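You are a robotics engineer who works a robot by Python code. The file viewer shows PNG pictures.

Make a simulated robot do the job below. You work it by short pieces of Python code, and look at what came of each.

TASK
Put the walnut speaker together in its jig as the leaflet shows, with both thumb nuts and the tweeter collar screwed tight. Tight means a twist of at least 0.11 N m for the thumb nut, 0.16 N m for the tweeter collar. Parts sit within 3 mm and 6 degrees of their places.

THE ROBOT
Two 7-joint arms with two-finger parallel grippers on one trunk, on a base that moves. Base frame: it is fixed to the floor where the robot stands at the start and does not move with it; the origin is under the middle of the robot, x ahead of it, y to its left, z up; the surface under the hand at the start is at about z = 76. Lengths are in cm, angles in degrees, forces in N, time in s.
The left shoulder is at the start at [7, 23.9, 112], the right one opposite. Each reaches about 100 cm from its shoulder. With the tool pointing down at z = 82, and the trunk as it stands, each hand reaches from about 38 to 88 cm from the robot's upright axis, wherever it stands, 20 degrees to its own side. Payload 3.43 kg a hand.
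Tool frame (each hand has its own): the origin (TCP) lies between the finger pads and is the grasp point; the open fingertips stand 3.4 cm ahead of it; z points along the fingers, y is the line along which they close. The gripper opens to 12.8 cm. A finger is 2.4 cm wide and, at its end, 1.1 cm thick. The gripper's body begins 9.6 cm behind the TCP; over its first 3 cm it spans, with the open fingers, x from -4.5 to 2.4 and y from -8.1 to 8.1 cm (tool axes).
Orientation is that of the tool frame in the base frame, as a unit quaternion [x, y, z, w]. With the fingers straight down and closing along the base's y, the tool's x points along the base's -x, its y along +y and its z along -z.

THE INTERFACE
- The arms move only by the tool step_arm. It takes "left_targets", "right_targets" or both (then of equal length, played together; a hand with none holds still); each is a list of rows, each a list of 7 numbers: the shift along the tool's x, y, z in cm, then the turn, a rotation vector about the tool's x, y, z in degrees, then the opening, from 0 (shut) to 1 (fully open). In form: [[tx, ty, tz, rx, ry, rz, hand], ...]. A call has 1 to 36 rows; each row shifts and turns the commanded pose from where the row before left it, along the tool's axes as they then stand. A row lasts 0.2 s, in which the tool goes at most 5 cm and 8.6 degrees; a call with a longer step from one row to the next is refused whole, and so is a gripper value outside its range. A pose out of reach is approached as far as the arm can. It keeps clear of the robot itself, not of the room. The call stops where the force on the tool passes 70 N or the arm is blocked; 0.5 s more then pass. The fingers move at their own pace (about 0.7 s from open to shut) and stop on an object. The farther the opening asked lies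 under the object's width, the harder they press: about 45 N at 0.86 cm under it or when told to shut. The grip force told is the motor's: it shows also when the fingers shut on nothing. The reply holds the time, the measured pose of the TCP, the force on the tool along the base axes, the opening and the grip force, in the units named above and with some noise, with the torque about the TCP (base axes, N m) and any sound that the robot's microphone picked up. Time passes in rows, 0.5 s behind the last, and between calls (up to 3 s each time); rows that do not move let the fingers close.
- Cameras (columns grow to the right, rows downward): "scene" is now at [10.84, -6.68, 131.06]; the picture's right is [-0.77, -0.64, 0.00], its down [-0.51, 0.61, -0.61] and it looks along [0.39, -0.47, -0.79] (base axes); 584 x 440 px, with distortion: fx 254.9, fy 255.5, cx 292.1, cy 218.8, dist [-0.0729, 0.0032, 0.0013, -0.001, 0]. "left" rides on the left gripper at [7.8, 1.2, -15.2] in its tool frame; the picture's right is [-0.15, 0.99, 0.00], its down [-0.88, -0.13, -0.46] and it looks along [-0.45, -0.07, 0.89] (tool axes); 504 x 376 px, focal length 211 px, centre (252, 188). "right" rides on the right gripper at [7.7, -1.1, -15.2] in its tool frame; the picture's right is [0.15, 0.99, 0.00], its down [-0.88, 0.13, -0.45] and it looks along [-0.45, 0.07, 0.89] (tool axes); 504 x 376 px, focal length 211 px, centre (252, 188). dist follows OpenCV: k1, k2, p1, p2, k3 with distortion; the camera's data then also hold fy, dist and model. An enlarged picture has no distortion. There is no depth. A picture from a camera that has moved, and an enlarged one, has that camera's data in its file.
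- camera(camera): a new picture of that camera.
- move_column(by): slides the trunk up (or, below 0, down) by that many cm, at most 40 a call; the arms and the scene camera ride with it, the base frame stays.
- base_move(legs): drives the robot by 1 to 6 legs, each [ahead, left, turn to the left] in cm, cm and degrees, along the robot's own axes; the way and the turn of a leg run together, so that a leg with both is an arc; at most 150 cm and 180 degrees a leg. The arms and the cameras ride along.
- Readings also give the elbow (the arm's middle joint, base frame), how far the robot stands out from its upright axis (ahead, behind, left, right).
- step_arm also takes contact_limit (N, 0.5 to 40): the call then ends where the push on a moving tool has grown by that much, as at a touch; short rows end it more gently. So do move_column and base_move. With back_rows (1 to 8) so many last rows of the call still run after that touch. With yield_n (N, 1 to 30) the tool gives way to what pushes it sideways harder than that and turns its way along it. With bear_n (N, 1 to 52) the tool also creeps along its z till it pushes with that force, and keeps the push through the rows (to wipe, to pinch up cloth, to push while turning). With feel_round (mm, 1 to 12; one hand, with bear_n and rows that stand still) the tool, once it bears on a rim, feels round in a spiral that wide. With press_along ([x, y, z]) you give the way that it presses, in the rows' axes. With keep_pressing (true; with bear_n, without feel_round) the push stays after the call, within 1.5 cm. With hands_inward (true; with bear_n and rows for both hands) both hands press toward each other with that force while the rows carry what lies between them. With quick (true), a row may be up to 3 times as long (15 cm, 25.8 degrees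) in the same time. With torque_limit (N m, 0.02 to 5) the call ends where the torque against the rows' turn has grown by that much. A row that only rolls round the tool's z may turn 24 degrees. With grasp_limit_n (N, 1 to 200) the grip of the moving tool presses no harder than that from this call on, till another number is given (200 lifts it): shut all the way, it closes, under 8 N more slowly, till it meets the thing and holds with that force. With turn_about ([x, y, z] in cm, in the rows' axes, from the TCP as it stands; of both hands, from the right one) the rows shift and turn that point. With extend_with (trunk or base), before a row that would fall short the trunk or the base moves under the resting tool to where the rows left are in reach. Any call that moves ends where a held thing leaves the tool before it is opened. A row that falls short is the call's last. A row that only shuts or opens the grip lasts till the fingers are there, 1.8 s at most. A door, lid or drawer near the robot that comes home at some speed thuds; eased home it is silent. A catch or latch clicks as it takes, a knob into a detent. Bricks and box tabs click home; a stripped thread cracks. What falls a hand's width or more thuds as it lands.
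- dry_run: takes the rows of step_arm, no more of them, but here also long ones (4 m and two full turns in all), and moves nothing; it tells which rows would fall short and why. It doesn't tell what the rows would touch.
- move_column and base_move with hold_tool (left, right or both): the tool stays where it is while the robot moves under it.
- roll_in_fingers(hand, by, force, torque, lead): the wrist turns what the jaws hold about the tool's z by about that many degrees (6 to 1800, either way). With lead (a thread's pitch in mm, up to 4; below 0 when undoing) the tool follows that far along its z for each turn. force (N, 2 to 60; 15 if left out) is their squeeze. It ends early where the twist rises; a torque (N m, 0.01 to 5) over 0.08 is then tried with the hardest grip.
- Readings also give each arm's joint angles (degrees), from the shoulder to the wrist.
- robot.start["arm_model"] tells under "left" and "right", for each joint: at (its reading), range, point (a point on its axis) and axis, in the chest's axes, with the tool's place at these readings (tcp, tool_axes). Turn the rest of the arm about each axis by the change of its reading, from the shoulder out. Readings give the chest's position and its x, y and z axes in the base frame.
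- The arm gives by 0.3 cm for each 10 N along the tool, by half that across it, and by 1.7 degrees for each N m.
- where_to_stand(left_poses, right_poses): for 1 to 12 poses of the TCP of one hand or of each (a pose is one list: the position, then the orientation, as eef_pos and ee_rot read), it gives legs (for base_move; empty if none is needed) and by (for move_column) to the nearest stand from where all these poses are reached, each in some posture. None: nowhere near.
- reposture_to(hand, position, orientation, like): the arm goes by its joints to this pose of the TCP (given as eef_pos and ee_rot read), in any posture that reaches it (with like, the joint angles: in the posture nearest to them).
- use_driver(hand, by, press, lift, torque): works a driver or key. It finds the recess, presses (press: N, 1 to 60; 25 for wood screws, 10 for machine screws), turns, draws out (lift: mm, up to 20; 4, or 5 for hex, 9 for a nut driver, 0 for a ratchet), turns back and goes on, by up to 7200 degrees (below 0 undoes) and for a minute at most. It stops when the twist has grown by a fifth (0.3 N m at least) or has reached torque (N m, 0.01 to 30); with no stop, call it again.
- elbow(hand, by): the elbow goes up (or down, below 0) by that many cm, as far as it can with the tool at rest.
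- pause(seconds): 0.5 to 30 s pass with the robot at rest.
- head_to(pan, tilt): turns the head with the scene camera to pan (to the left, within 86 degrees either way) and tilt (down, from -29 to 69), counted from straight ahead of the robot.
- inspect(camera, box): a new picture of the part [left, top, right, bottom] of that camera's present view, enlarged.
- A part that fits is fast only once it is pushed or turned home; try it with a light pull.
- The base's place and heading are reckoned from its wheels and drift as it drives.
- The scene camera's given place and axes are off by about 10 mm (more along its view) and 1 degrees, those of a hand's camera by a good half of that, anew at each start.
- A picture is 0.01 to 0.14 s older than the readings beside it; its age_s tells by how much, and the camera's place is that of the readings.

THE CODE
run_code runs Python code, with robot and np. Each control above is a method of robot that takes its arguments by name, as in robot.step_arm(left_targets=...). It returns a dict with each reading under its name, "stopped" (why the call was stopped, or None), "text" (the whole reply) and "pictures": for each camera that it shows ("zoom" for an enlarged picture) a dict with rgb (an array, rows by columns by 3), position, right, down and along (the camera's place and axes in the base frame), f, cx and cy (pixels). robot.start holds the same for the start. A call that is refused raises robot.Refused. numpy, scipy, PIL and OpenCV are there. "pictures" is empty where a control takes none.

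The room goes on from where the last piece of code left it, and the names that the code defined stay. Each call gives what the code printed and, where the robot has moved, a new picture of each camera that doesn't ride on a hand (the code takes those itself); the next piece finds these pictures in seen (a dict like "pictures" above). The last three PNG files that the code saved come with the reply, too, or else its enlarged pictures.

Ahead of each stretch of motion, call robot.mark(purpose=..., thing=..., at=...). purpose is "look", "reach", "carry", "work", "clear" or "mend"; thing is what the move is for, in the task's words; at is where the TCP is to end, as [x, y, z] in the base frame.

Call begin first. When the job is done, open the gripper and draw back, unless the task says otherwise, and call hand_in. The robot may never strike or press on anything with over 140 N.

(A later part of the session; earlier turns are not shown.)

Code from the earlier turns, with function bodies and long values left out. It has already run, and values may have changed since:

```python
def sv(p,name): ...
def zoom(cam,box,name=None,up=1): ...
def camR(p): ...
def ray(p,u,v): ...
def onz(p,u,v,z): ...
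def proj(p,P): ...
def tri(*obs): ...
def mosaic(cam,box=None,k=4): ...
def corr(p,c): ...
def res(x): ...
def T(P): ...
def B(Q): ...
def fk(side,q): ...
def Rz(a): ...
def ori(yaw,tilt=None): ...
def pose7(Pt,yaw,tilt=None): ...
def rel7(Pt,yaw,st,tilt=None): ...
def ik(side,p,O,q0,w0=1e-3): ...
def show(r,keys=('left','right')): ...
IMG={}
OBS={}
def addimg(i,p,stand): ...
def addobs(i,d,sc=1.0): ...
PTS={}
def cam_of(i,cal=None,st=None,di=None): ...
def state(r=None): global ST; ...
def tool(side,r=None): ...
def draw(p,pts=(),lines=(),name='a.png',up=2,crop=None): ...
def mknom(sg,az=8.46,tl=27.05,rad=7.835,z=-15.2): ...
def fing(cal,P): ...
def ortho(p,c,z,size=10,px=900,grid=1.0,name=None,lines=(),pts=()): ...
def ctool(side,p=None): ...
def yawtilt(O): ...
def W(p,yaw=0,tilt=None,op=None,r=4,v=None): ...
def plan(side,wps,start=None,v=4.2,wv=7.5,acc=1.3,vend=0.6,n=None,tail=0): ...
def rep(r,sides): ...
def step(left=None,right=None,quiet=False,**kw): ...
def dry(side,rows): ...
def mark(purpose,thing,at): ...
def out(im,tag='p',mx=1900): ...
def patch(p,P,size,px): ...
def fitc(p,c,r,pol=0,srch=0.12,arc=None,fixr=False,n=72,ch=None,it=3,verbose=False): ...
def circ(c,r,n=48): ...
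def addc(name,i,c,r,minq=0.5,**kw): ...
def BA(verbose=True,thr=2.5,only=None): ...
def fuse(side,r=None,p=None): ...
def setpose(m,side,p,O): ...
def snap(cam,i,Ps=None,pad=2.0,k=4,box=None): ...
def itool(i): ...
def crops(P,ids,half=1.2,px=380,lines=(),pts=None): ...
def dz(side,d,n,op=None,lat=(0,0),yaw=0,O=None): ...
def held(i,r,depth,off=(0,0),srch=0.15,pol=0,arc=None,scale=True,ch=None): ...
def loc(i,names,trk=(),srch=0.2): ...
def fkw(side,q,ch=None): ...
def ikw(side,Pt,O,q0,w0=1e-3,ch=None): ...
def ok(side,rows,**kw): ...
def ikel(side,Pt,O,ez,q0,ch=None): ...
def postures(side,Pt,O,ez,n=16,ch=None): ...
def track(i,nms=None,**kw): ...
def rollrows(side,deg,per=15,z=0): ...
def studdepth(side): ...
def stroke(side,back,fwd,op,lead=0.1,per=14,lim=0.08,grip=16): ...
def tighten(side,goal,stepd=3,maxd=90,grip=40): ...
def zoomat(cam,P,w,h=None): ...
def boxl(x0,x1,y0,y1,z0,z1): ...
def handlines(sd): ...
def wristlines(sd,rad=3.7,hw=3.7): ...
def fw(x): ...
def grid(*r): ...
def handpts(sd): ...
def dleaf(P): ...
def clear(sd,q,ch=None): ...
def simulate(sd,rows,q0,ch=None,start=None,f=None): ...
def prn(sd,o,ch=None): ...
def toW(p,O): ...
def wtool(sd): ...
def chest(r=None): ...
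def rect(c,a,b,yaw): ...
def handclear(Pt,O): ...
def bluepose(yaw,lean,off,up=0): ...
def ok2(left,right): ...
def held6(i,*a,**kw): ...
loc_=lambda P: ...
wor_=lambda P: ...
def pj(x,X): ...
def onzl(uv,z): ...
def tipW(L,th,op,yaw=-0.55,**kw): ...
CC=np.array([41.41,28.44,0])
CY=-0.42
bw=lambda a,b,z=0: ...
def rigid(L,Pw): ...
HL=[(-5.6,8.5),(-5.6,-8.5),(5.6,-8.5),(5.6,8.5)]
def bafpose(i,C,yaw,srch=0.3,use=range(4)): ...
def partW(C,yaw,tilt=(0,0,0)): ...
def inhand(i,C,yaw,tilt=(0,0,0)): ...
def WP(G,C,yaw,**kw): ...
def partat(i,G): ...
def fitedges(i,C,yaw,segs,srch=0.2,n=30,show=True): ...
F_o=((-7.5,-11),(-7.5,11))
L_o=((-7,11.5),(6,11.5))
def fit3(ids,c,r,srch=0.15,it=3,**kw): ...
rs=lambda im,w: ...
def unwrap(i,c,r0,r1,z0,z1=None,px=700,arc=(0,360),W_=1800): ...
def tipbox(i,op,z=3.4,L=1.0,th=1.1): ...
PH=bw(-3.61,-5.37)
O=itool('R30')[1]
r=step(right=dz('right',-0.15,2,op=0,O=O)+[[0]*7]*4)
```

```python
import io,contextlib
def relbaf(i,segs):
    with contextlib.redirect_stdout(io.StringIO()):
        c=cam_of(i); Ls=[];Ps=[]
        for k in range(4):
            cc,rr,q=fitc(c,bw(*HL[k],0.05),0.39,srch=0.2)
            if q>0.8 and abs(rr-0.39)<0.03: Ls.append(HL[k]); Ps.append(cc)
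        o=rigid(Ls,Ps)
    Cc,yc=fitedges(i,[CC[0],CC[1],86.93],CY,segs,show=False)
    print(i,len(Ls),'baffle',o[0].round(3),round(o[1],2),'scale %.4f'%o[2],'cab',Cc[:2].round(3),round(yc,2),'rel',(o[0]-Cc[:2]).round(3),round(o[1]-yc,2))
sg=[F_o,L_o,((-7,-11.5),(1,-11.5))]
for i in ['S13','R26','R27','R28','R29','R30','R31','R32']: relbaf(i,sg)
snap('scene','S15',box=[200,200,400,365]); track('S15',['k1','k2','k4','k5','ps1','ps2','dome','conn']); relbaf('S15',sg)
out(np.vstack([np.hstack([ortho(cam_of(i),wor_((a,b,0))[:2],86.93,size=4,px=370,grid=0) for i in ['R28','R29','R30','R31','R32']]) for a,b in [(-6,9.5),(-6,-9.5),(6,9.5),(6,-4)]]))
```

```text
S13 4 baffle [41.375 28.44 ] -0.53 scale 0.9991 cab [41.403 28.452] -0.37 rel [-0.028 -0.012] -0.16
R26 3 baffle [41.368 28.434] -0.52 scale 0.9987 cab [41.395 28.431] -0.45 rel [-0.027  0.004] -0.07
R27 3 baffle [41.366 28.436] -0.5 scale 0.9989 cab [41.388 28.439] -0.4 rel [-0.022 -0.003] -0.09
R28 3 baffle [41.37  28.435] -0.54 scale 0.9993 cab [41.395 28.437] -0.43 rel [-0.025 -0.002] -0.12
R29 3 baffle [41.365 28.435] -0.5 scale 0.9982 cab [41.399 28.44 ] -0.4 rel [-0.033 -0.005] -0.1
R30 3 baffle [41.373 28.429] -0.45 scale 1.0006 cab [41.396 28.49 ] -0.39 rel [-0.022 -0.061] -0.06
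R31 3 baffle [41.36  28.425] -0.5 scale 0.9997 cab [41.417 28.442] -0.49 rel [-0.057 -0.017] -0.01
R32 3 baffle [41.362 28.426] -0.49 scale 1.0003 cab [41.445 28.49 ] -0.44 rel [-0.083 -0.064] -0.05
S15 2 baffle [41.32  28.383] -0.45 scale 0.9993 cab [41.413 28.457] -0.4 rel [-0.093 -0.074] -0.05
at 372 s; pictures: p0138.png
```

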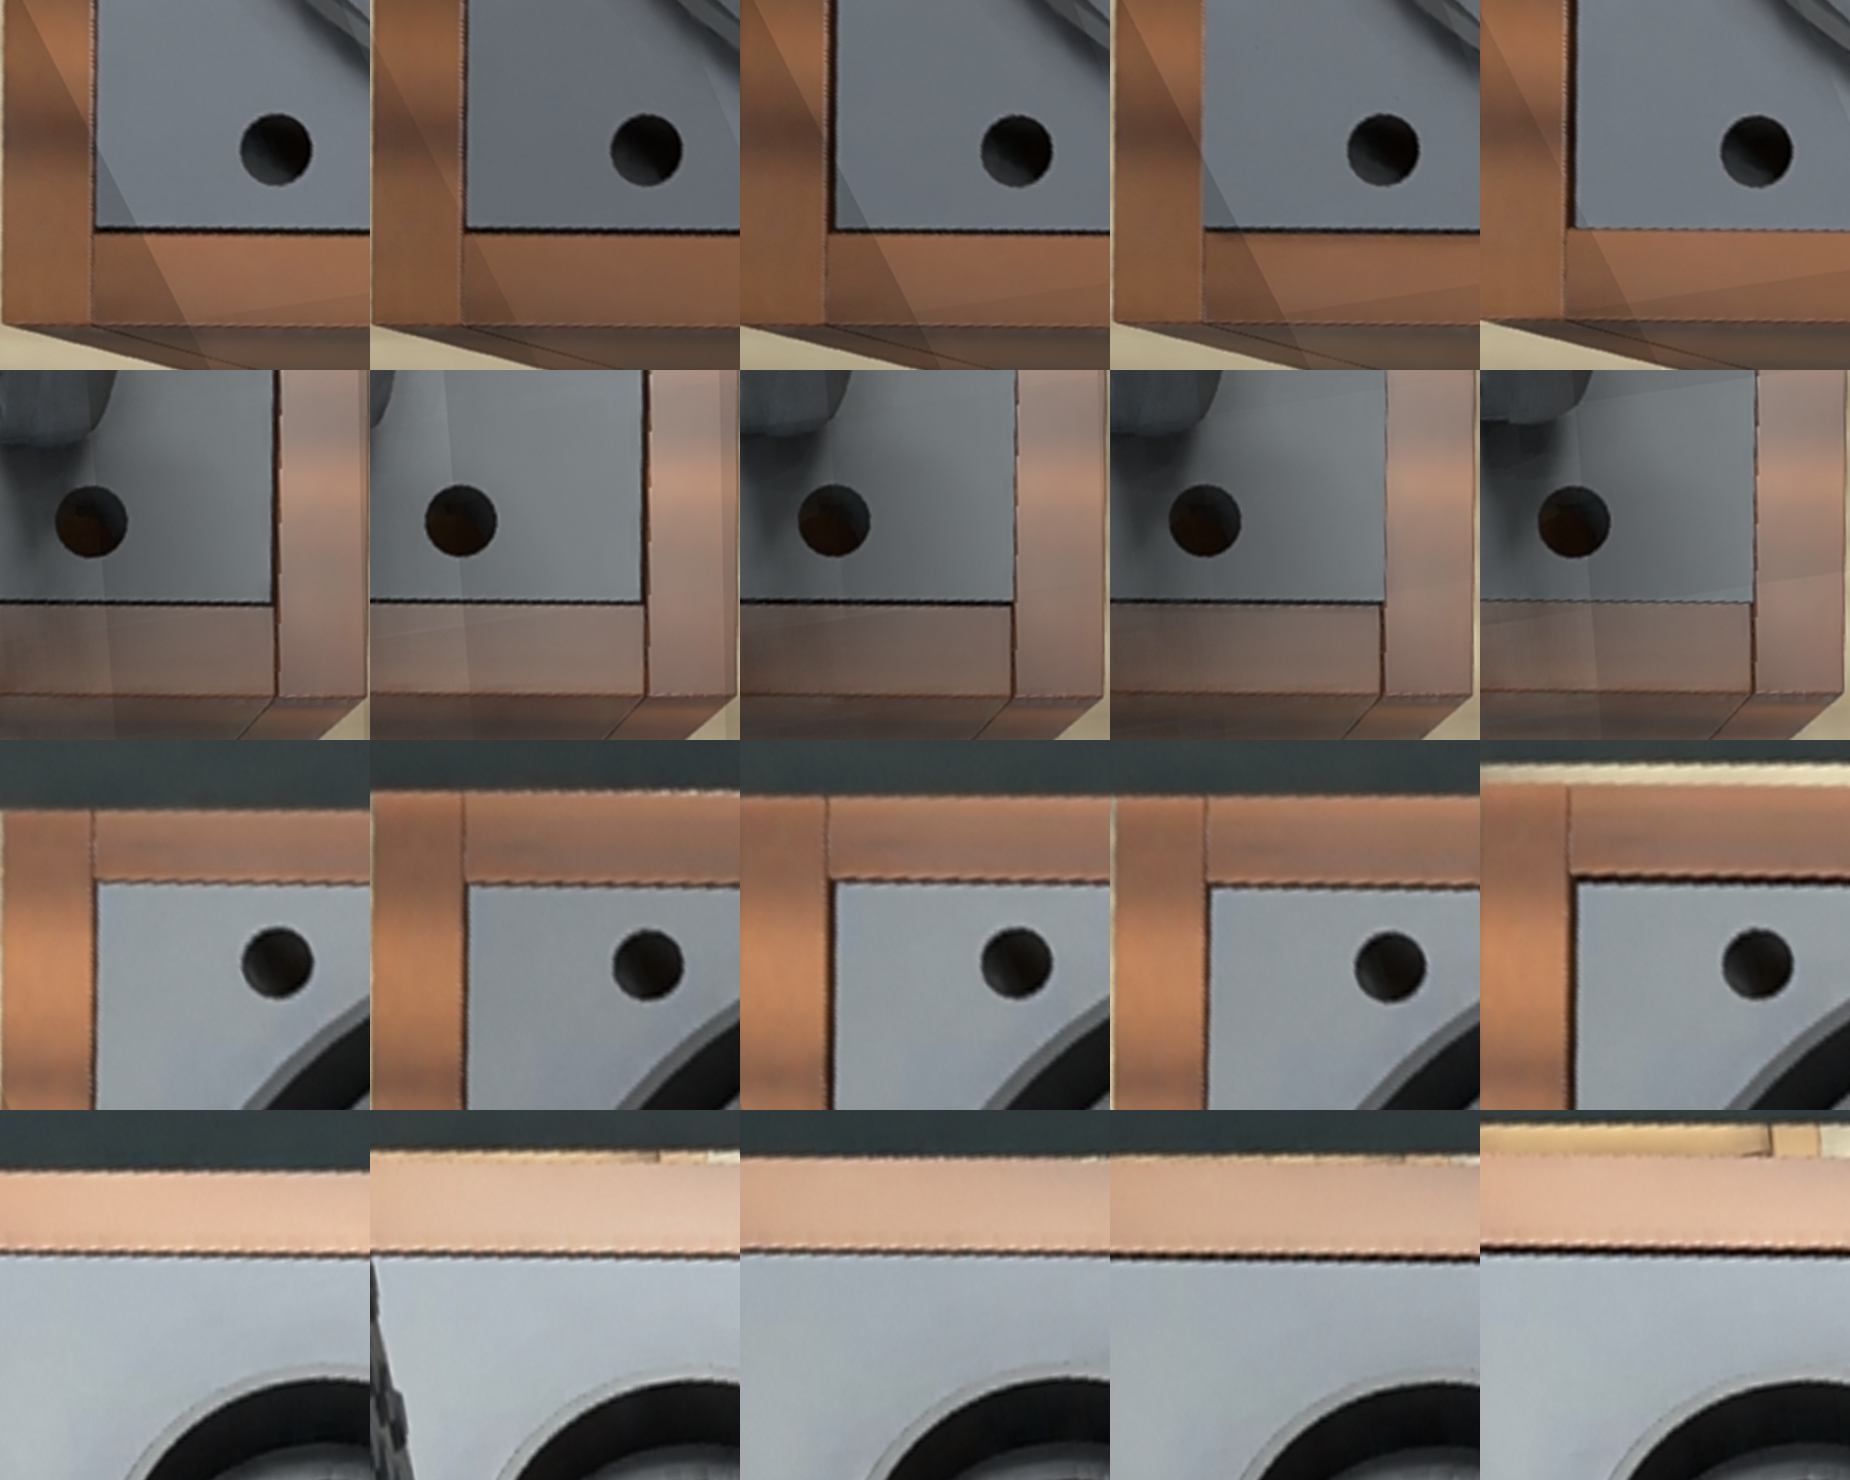

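```python
mark('mend','baffle',(37.74,23.1,90.3))
O=itool('R32')[1]
r=step(right=dz('right',0.28,2,op=0,lat=(-0.02,0.07),O=O)+[[0,0,0,0,0,0,4.6/12.8]])
r=step(right=dz('right',0.8,6,op=4.6,O=O),contact_limit=9)
snap('right','R33'); relbaf('R33',sg); print(T(itool('R33')[0]))
out(crops(PH,['R33'],half=4.5,px=900,pts=[]))
```

```text
t 373.3 stopped: None ["right joints allow a turn about the tool's z of: [70.0, -320.0]"] chest z 135.47
  right [37.98 23.04 90.63] yaw -0.21 tilt [-0.11  0.01] eef [37.99 23.03 90.59] F [-0.3 -0.2 -0.5] M [ 0.02 -0.01 -0.01] op 4.6 g 0.1 q [58, 17, -101, 132, 54, -96, 114] elb [ 49.  -9. 113.]
t 375.0 stopped: stopped in row 6 (right hand): the force on the tool changed by as much as was asked; the commanded pose now lies on the row's line, as far along as the tool got ["right joints allow a turn about the tool's z of: [70.0, -320.0]", 'heard: snap', "stopped in row 6 (right hand): the force on the tool changed by as much as was asked; the commanded pose now lies on the row's line, as far along as the tool got"] chest z 135.46
  right [38.09 23.22 90.56] yaw -0.13 tilt [-0.07 -0.07] eef [37.98 22.95 90.38] F [ 0.1  0.5 -0.7] M [ 0.    0.   -0.03] op 4.6 g 0.0 q [58, 17, -101, 131, 54, -95, 114] elb [ 49.  -9. 113.]
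R33 4 baffle [41.354 28.565] -0.36 scale 0.9995 cab [41.374 28.557] -0.38 rel [-0.02   0.007] 0.02
[37.72403061 23.12706506 90.46915242]
at 375 s; pictures: scene, p0139.png
```

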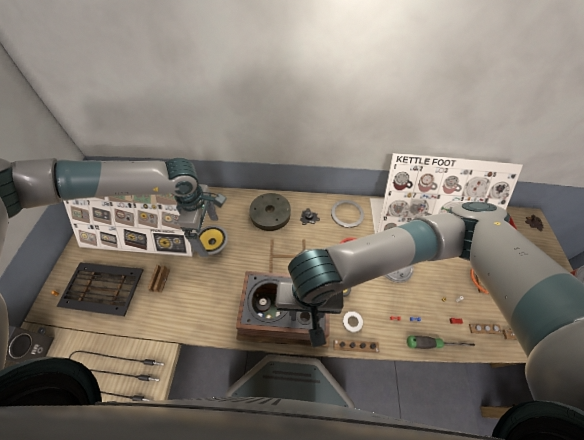

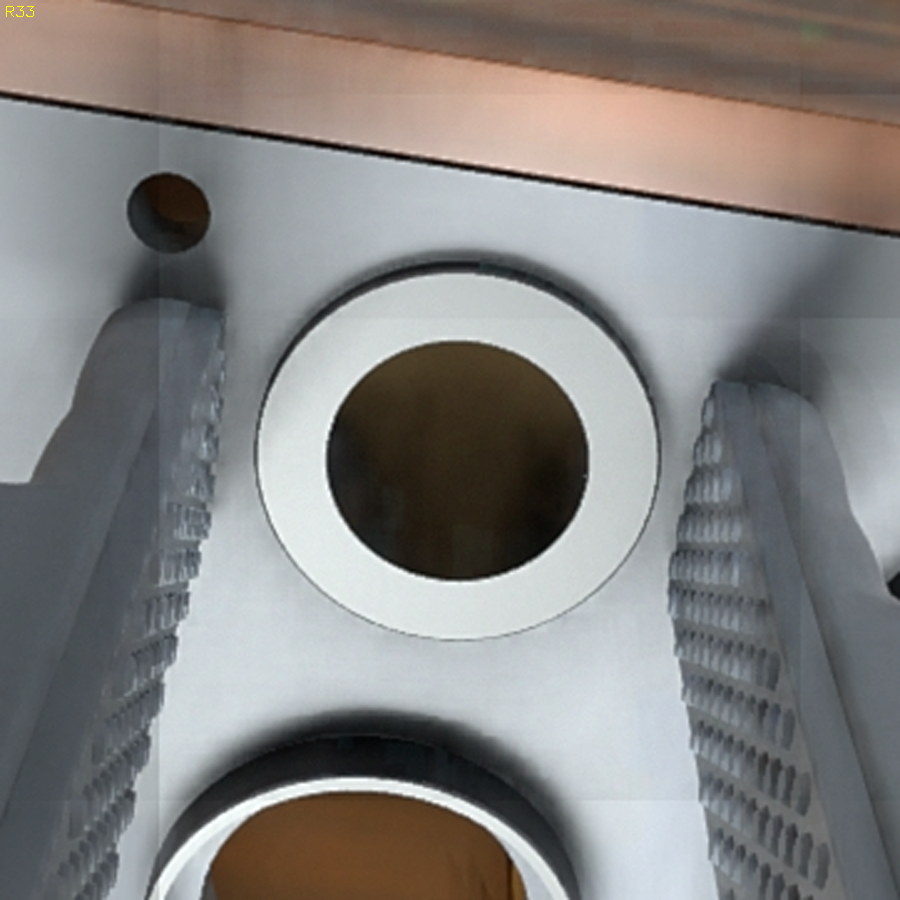

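```python
mark('mend','port tube',(37.74,23.1,90.6))
O=itool('R33')[1]
r=step(right=dz('right',-0.5,2,op=4.6,O=O)+dz('right',0,2,op=2.3,O=O),quiet=True)
r=step(right=dz('right',0.7,6,op=2.3,O=O),contact_limit=6)
snap('right','R34'); relbaf('R34',sg); print(T(itool('R34')[0])); out(crops(PH,['R34'],half=4.5,px=600,pts=[]))
```

```text
t 378.6 stopped: stopped in row 6 (right hand): the force on the tool changed by as much as was asked; the commanded pose now lies on the row's line, as far along as the tool got ["right joints allow a turn about the tool's z of: [70.0, -320.0]", 'heard: snap', "stopped in row 6 (right hand): the force on the tool changed by as much as was asked; the commanded pose now lies on the row's line, as far along as the tool got"] chest z 135.46
  right [38.12 22.99 90.78] yaw -0.15 tilt [-0.23  0.09] eef [38.05 23.03 90.78] F [ 0.6 -0.2 -0.6] M [0.   0.   0.04] op 2.32 g 0.1 q [58, 17, -101, 131, 54, -96, 114] elb [ 49.  -9. 113.]
R34 3 baffle [41.4   28.411] -0.42 scale 1.0003 cab [41.417 28.405] -0.39 rel [-0.017  0.005] -0.02
[37.77760896 23.05370094 90.78196449]
at 379 s; pictures: scene, p0140.png
```

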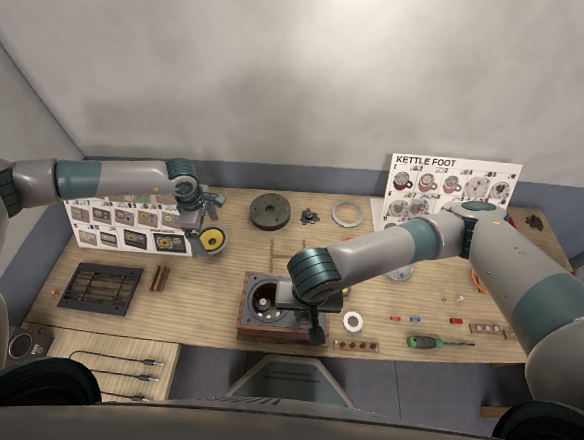

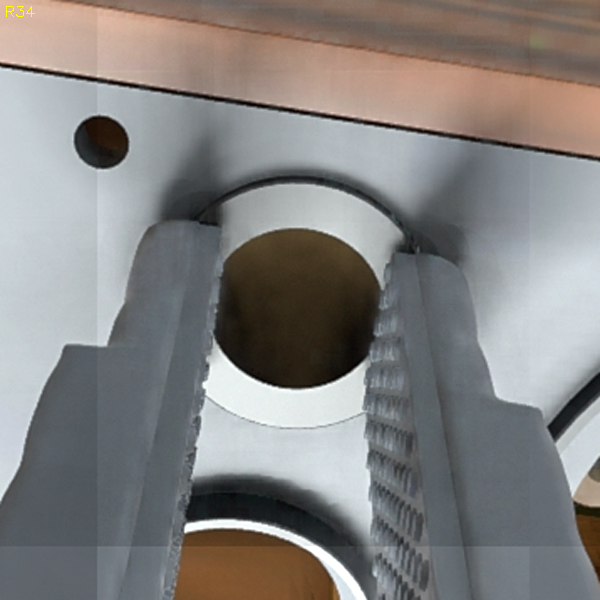

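```python
for i in ['R30','R31','R32']:
    for n in ['hFL','hFR','hBL','hBR']: OBS[n].pop(i,None)
BA(verbose=False)
mark('reach','gasket',(62.06,7.13,80.4))
rows=ok('right',plan('right',[W((38.3,22.8,93.3),0,r=2,op=3),W((54,12,92.5),0,op=11,r=6),W((61.7,7.4,86),0,op=11.9,r=3),W((62.06,7.13,81.6),0,op=11.9)],start=itool('R34')))
prn('right',simulate('right',rows,r['right_joint angles'])[::2])
r=step(right=rows)
snap('right','R35'); snap('scene','S16',box=[200,200,400,365])
print(track('S16',['k1','k2','k4','k5','ps1','ps2','dome','conn']),track('R35',['dome','k1','k2','k3','k4','k6','conn','wh']))
for n in ['hFL','hFR','hBL','hBR']: addc(n,'S16',T(PTS[n]),0.39,srch=0.15,minq=0.8)
BA(verbose=False); relbaf('S16',sg); p,O=itool('R35'); print(T(p),yawtilt(O))
held('R35',5.4,4.45,srch=0.25); held('R35',4.65,4.45,srch=0.25)
out(IMG['R35']); out(IMG['S16'])
```

```text
[37.8 23.  92.2] [60, 17, -100, 133, 56, -97, 115] 0.0 [ 49.  -9. 114.] [40.6 48.5 46.2 46.1]
[42.5 19.9 93.2] [63, 24, -97, 131, 60, -93, 107] 0.0 [ 49. -13. 117.] [41.5 48.6 41.6 41.5]
[49.  15.4 92.9] [66, 31, -96, 124, 63, -87, 94] 0.0 [ 48. -18. 120.] [42.5 48.9 35.  34.9]
[55.4 11.2 91. ] [67, 35, -95, 114, 65, -82, 81] 0.0 [ 47. -21. 121.] [44.2 49.8 28.6 28.6]
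[60.5  8.  86.7] [65, 35, -95, 102, 65, -76, 70] 0.0 [ 47. -21. 120.] [46.  50.5 23.5 23.4]
[61.7  7.3 82.7] [63, 34, -96, 96, 64, -72, 66] 0.0 [ 46. -20. 118.] [46.6 50.6 22.3 22.2]
t 382.5 stopped: None ["right joints allow a turn about the tool's z of: [170.0, -250.0]"] chest z 135.34
  right [62.26  7.01 81.57] yaw -0.49 tilt [ 0.31 -0.2 ] eef [62.22  7.03 81.48] F [-0.4  0.6 -0.4] M [-0.02 -0.03 -0.01] op 11.86 g 0.0 q [62, 34, -96, 95, 63, -71, 66] elb [ 46. -21. 117.]
[('k1', 1.0, 0.01, 0.01), ('k2', 0.99, 0.02, -0.01), ('k4', 1.0, 0.01, 0.01), ('k5', 1.0, 0.03, 0.0), ('ps1', 0.99, 0.0, -0.01), ('ps2', 0.98, 0.04, -0.02), ('dome', 0.97, -0.08, 0.16), ('conn', 0.95, 0.05, 0.02)] [('k1', 0.91, -0.12, -0.02), ('k6', 0.99, -0.1, -0.05)]
hFL S16 [35.847 36.98  86.985] 0.39 0.99
hFR S16 [35.716 20.011 87.001] 0.385 1.0
hBL S16 [47.041 36.901 86.966] 0.386 1.0
hBR S16 [46.919 19.919 86.945] 0.385 0.99
S16 4 baffle [41.385 28.441] -0.45 scale 0.9992 cab [41.414 28.469] -0.42 rel [-0.029 -0.027] -0.02
[61.98262089  7.1773678  81.55121498] (np.float64(-0.2590368181747366), array([ 0.22476209, -0.19848939,  0.        ]))
held [ 0.098  0.106 -4.45 ] r 5.439 q 0.9 scaled [ 0.037  0.098 -4.306]
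held [ 0.118  0.109 -4.45 ] r 4.687 q 1.0 scaled [ 0.051  0.1   -4.293]
at 382 s; pictures: scene, p0141.png, p0142.png
```

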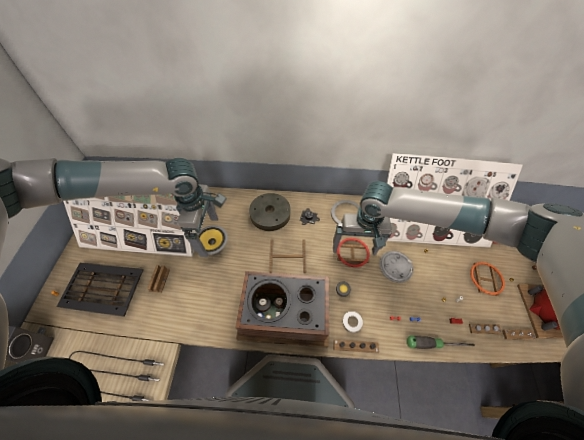

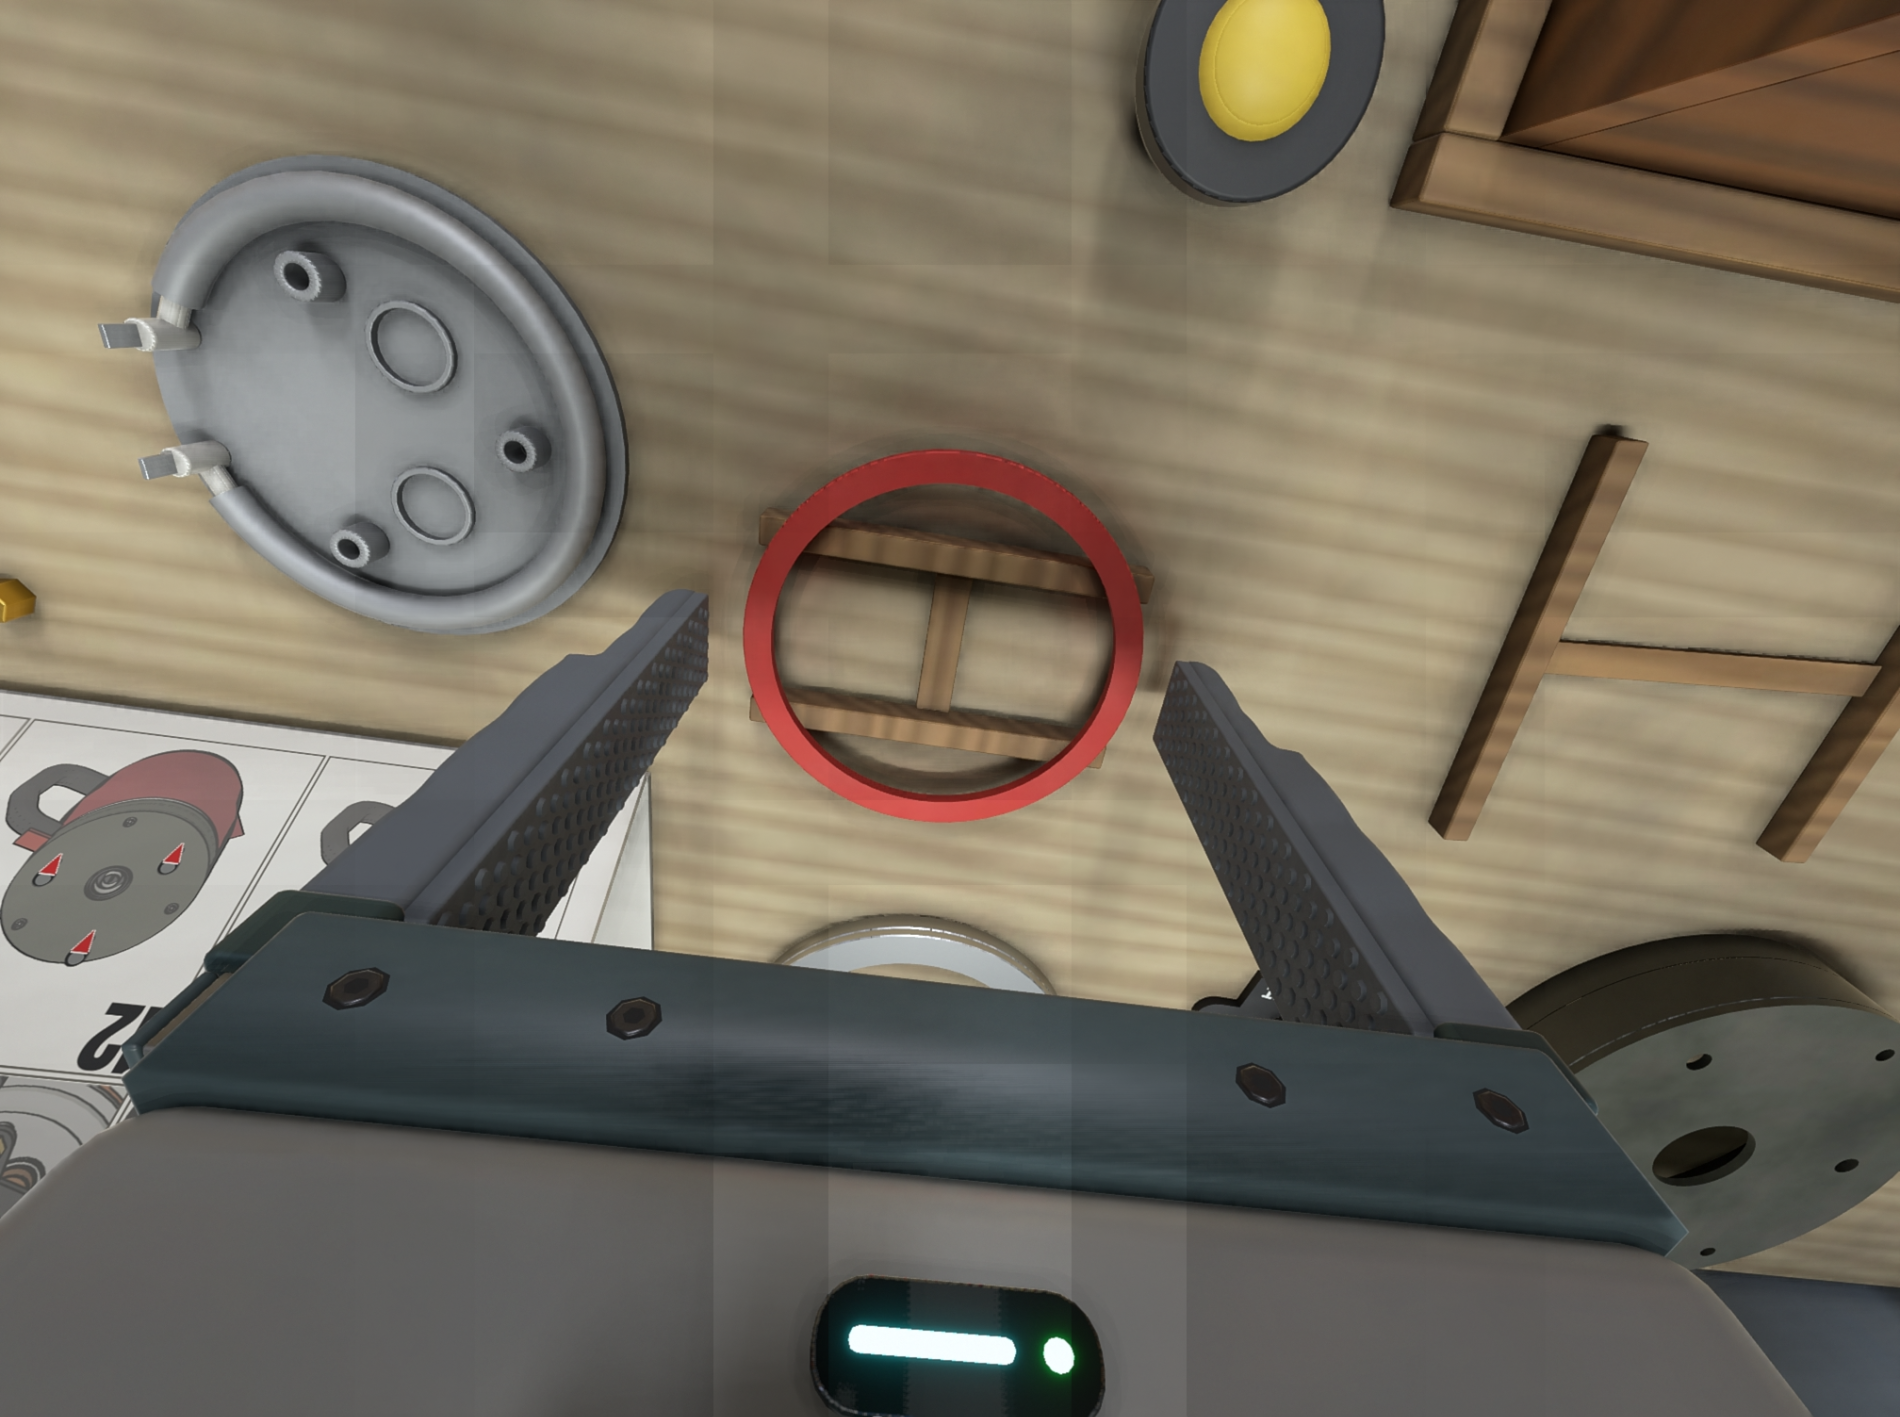

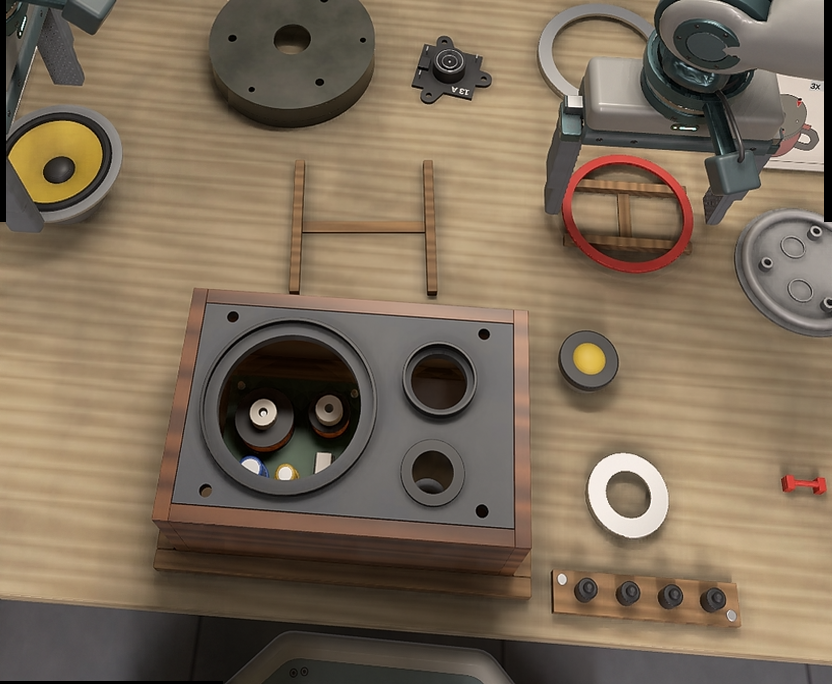

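```python
OBS['dome'].pop('S16',None); OBS['k1'].pop('R35',None)
r=step(right=dz('right',1.07,4,lat=(0.0,0.12),op=11.4,O=itool('R35')[1]))
snap('right','R36'); held('R36',5.4,3.25,srch=0.25); held('R36',4.65,3.25,srch=0.25); print(yawtilt(itool('R36')[1])); out(crops(np.array([62,7.2,77.2]),['R36'],half=8,px=900,pts=[]))
```

```text
t 383.6 stopped: None ["right joints allow a turn about the tool's z of: [170.0, -250.0]"] chest z 135.34
  right [62.34  7.25 80.56] yaw -0.47 tilt [ 0.16 -0.25] eef [62.3   7.2  80.35] F [-0.8  0.   1.2] M [ 0.   -0.01 -0.01] op 11.41 g 0.0 q [61, 33, -97, 94, 63, -70, 66] elb [ 46. -20. 117.]
held [-0.072 -0.061 -3.25 ] r 5.415 q 0.86 scaled [-0.095 -0.064 -3.198]
held [-0.05 -0.06 -3.25] r 4.666 q 0.99 scaled [-0.079 -0.063 -3.187]
(np.float64(-0.2751590099446095), array([ 0.18865565, -0.19667294,  0.        ]))
at 384 s; pictures: scene, p0143.png
```

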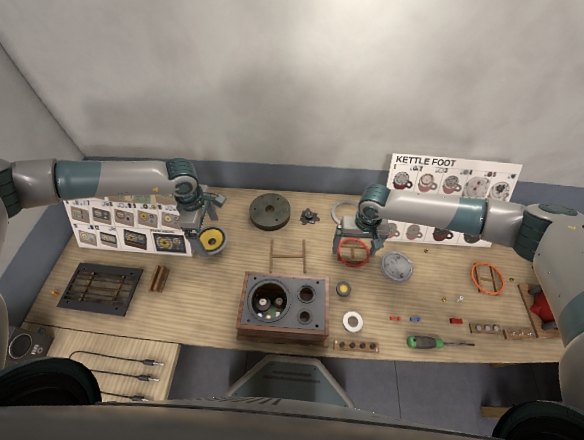

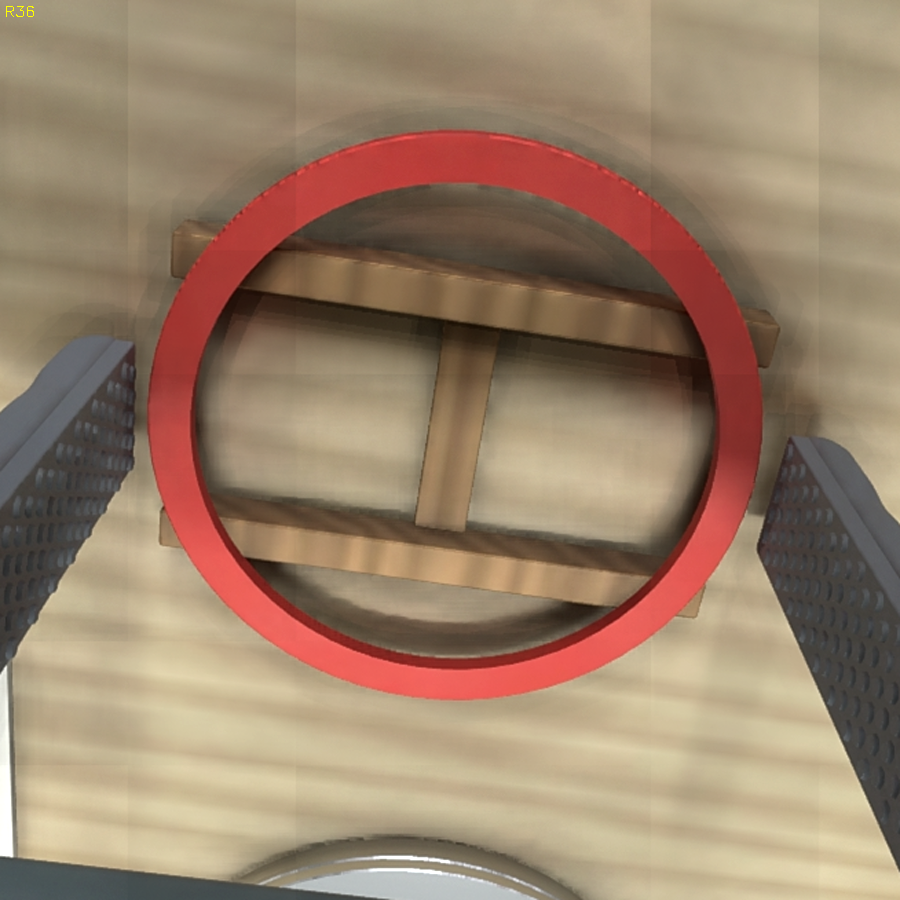

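```python
r=step(right=dz('right',-0.05,1,lat=(-0.04,-0.04),op=11.4,O=itool('R36')[1])+[[0]*7],grasp_limit_n=15)
snap('right','R37'); g1=held('R37',5.4,3.25,srch=0.2); g2=held('R37',4.65,3.25,srch=0.2); print(yawtilt(itool('R37')[1])); out(crops(np.array([62,7.2,77.2]),['R37'],half=8,px=900,pts=[]))
```

```text
t 384.7 stopped: None ["right joints allow a turn about the tool's z of: [170.0, -250.0]"] chest z 135.34
  right [62.23  7.25 80.55] yaw -0.49 tilt [0.11 0.05] eef [62.23  7.15 80.55] F [-0.2  0.2  1.4] M [0.04 0.   0.04] op 10.69 g 12.5 q [61, 33, -97, 94, 63, -70, 66] elb [ 46. -20. 117.]
held [-3.20e-02  1.00e-03 -3.25e+00] r 5.386 q 0.79 scaled [-1.100e-02  3.000e-03 -3.299e+00]
held [-0.012  0.005 -3.25 ] r 4.642 q 0.99 scaled [ 3.000e-03  6.000e-03 -3.283e+00]
(np.float64(-0.2809336390590075), array([ 0.18279215,  0.03024256, -0.        ]))
at 385 s; pictures: scene, p0144.png
```

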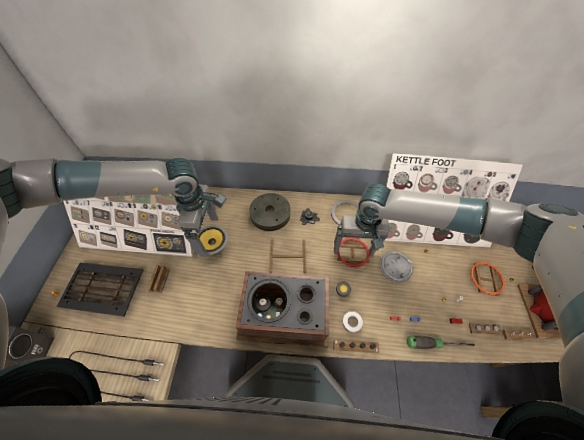

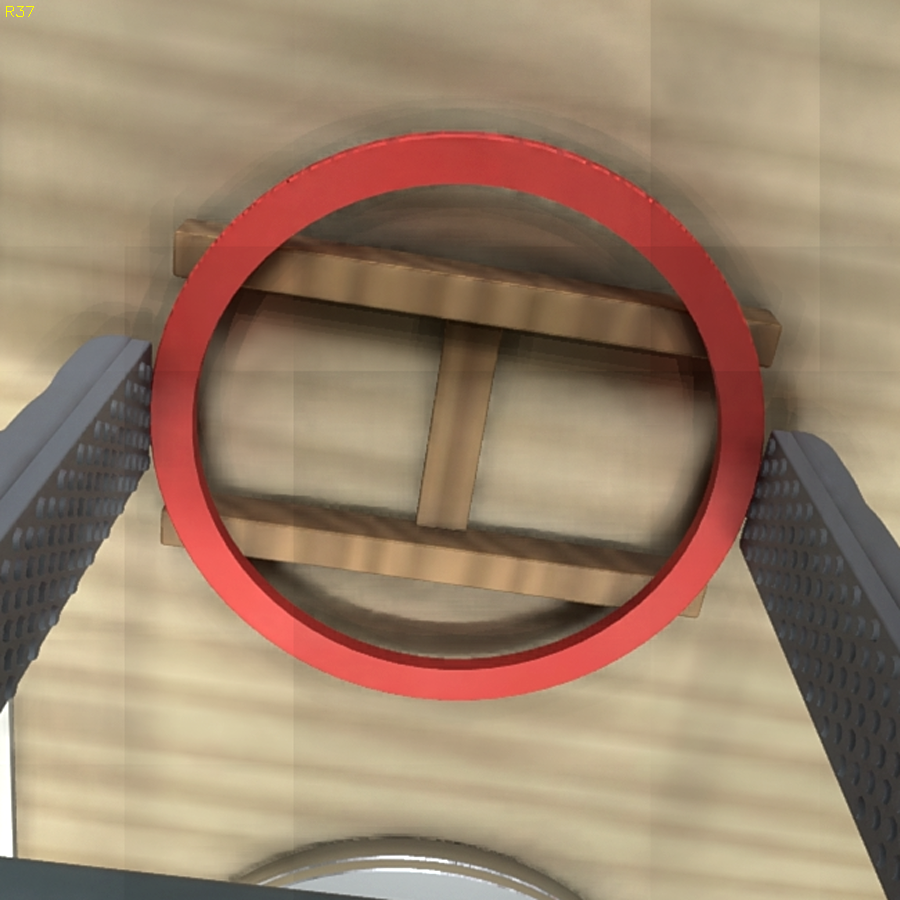

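```python
BC=np.array([41.39,28.44,86.95]); BY=-0.45; WC=bw(-0.008,4.017); print(WC)
mark('carry','gasket',(WC[0],WC[1],90.95))
rows=ok('right',plan('right',[W((62,7.3,84),-0.3,r=2,v=2),W((58,12,93),-0.3,r=5),W((43.5,30,93),-0.3,r=2),W((WC[0],WC[1],91.5),-0.3,tilt=(0.1,0,0))],start=itool('R37'),v=3.5,vend=0.3))
r=step(right=rows)
snap('right','R38'); p=loc('R38',['hFL','hFR','hBL','hBR'],trk=['ps1','ps2']); g1=held('R38',5.4,3.29,srch=0.1); g2=held('R38',4.65,3.29,srch=0.1); out(IMG['R38'])
```

```text
[41.41354937 32.45693894 86.95      ]
t 388.0 stopped: None ["right joints allow a turn about the tool's z of: [70.0, -310.0]"] chest z 135.46
  right [41.72 32.27 91.5 ] yaw -0.51 tilt [ 0.01 -0.01] eef [41.77 32.24 91.5 ] F [-0.6 -0.1  0.2] M [0.02 0.01 0.01] op 10.69 g 12.8 q [61, 5, -98, 118, 59, -94, 112] elb [ 51.  -0. 114.]
hFL R38 [35.873 36.961 86.977] 0.392 1.0
hFR R38 [35.738 19.991 86.995] 0.39 1.0
hBL R38 [47.076 36.88  86.956] 0.385 1.0
hBR R38 [46.99  19.931 86.942] 0.454 0.24
[('ps1', 0.87, -0.02, -0.01)]
R38 tool [41.387 32.318 91.479] -0.3 [ 0.06 -0.    0.  ] DIM [ 0.01 -0.04  0.01 -0.02 -0.    0.01]
held [-0.029 -0.014 -3.29 ] r 5.407 q 0.71 scaled [-0.04  -0.015 -3.265]
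held [ 3.00e-03 -2.00e-03 -3.29e+00] r 4.654 q 0.99 scaled [-4.000e-03 -3.000e-03 -3.275e+00]
at 388 s; pictures: scene, p0145.png
```

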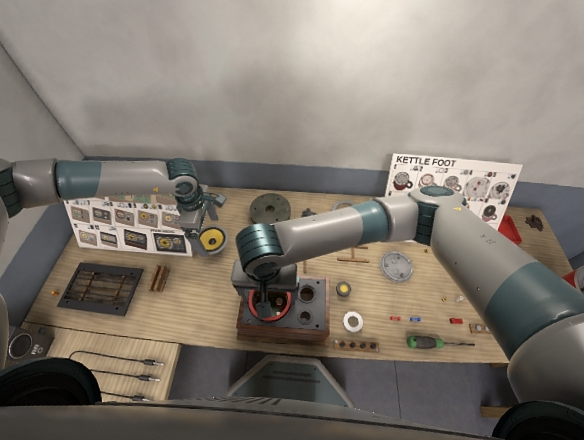

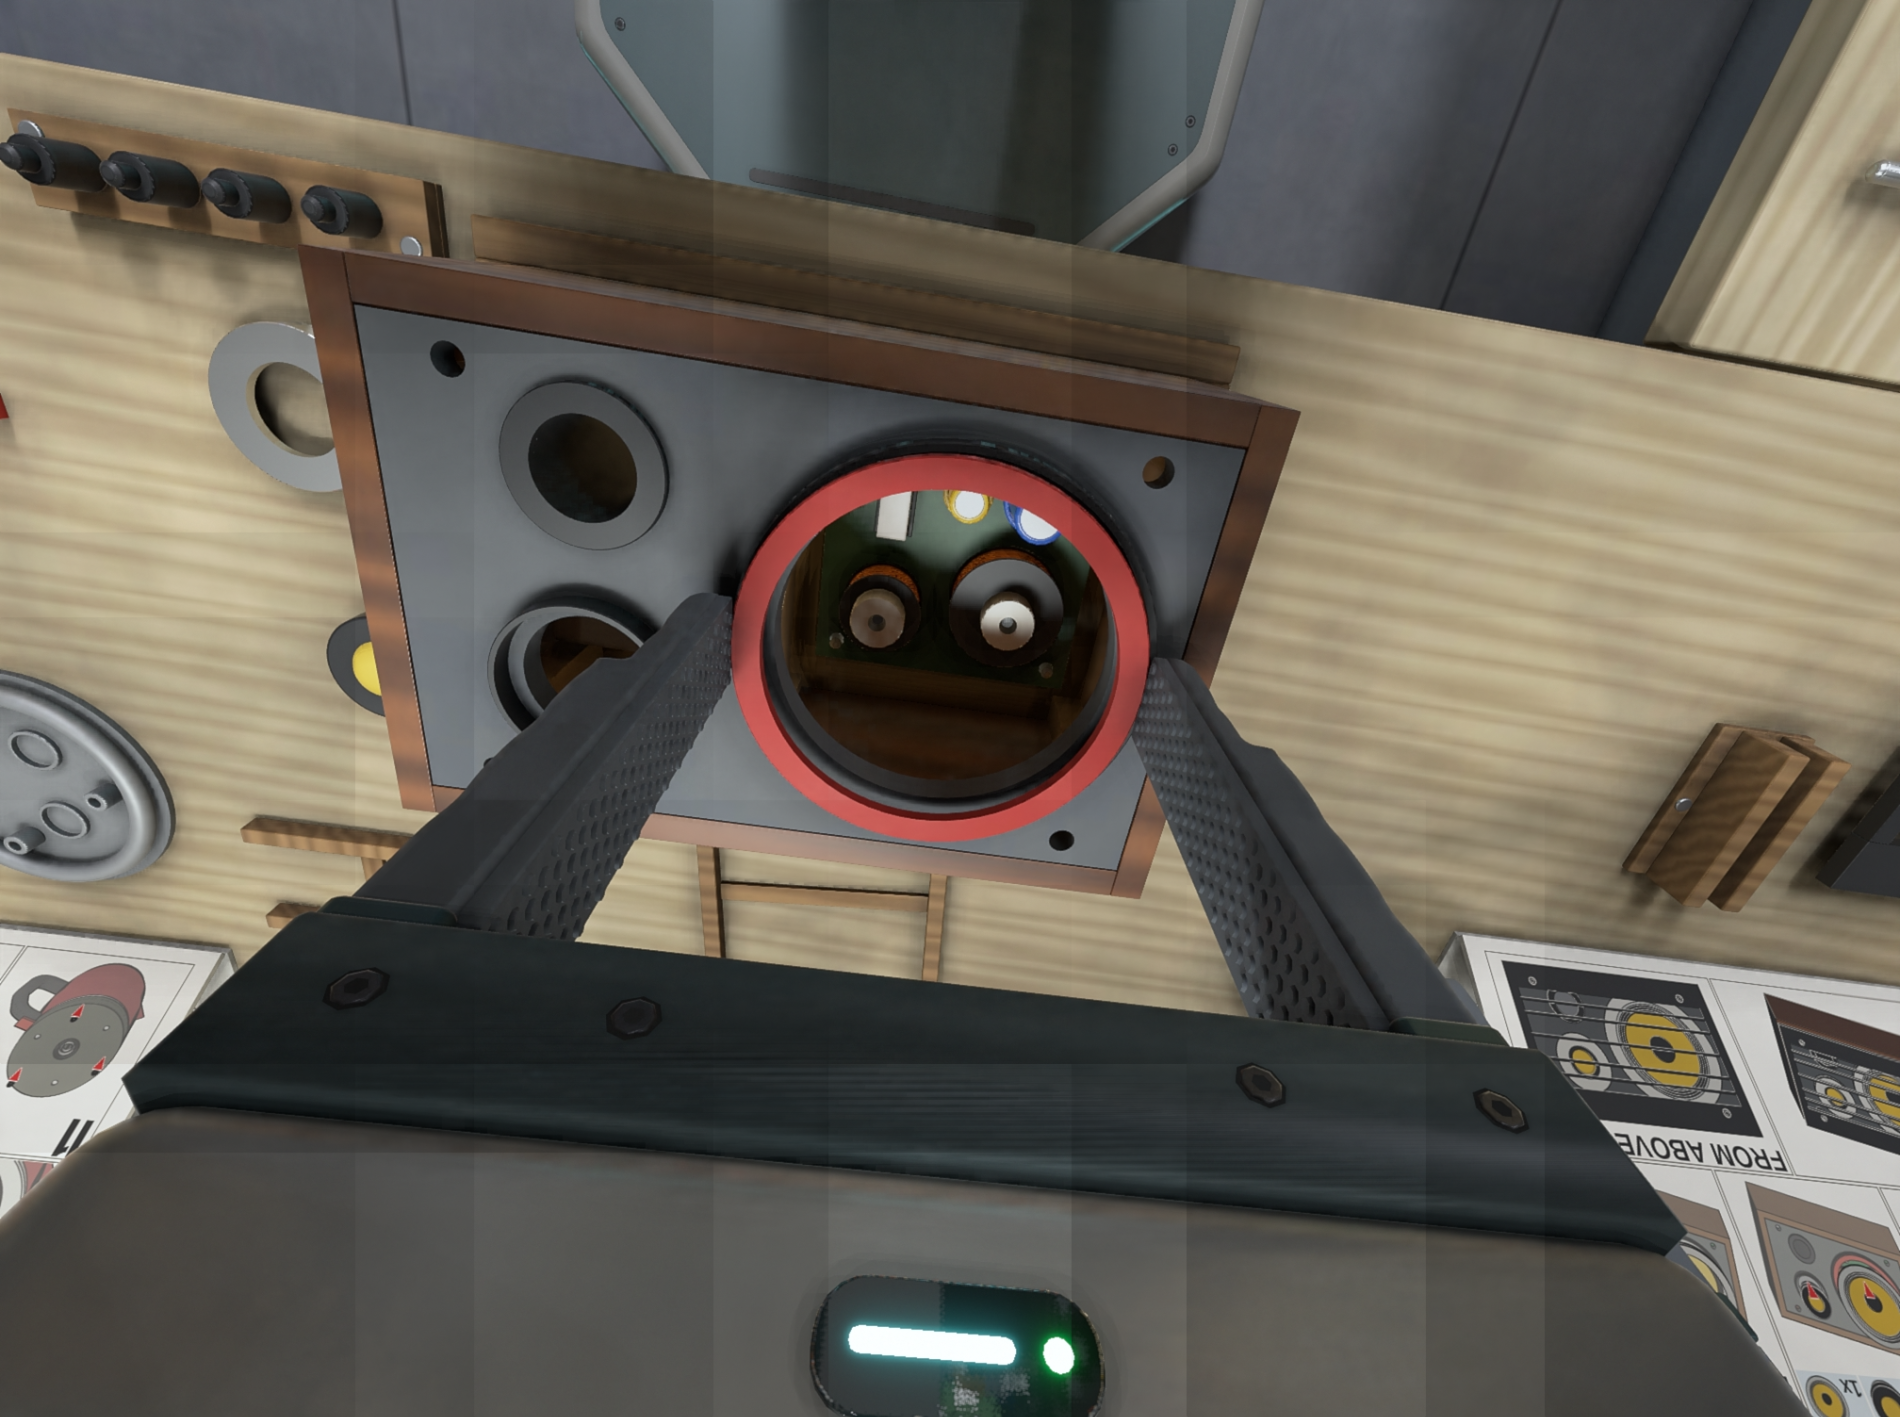

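```python
print(fitc(cam_of('R38'),WC,4.635,srch=0.1,arc=(-80,80),fixr=True), fitc(cam_of('R38'),WC,5.65,srch=0.1,arc=(120,240),fixr=True))
O=itool('R38')[1]
r=step(right=dz('right',0.24,3,lat=(0.02,0.09),op=0,O=O))
snap('right','R39'); p=loc('R39',['hFL','hFR','hBL']); g2=held('R39',4.65,3.28,srch=0.1); print('gasket-recess',(p+g2[0]-WC).round(3)); out(crops(WC,['R39'],half=7.5,px=900,pts=[]))
```

```text
(array([41.42469296, 32.42981388, 86.95      ]), 4.635, 0.9722222222222222) (array([41.46088382, 32.42598684, 86.95      ]), 5.65, 0.6388888888888888)
t 389.0 stopped: None ["right joints allow a turn about the tool's z of: [70.0, -310.0]"] chest z 135.45
  right [41.74 32.57 91.17] yaw -0.50 tilt [ 0.18 -0.06] eef [41.62 32.43 91.08] F [0.3 0.1 0.3] M [-0.02  0.    0.02] op 10.69 g 12.3 q [61, 5, -98, 118, 59, -94, 112] elb [ 51.  -0. 114.]
hFL R39 [35.804 37.126 86.983] 0.389 1.0
hFR R39 [35.661 20.243 86.982] 0.387 1.0
hBL R39 [46.97  37.046 86.956] 0.383 1.0
R39 tool [41.368 32.387 91.182] -0.31 [ 0.15 -0.03  0.  ] DIM [-0.15  0.03 -0.05 -0.   -0.07 -0.01]
held [ 2.00e-03  2.00e-03 -3.28e+00] r 4.652 q 0.94 scaled [-1.000e-03  1.000e-03 -3.272e+00]
gasket-recess [-0.046 -0.069  0.96 ]
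at 389 s; pictures: scene, p0146.png
```

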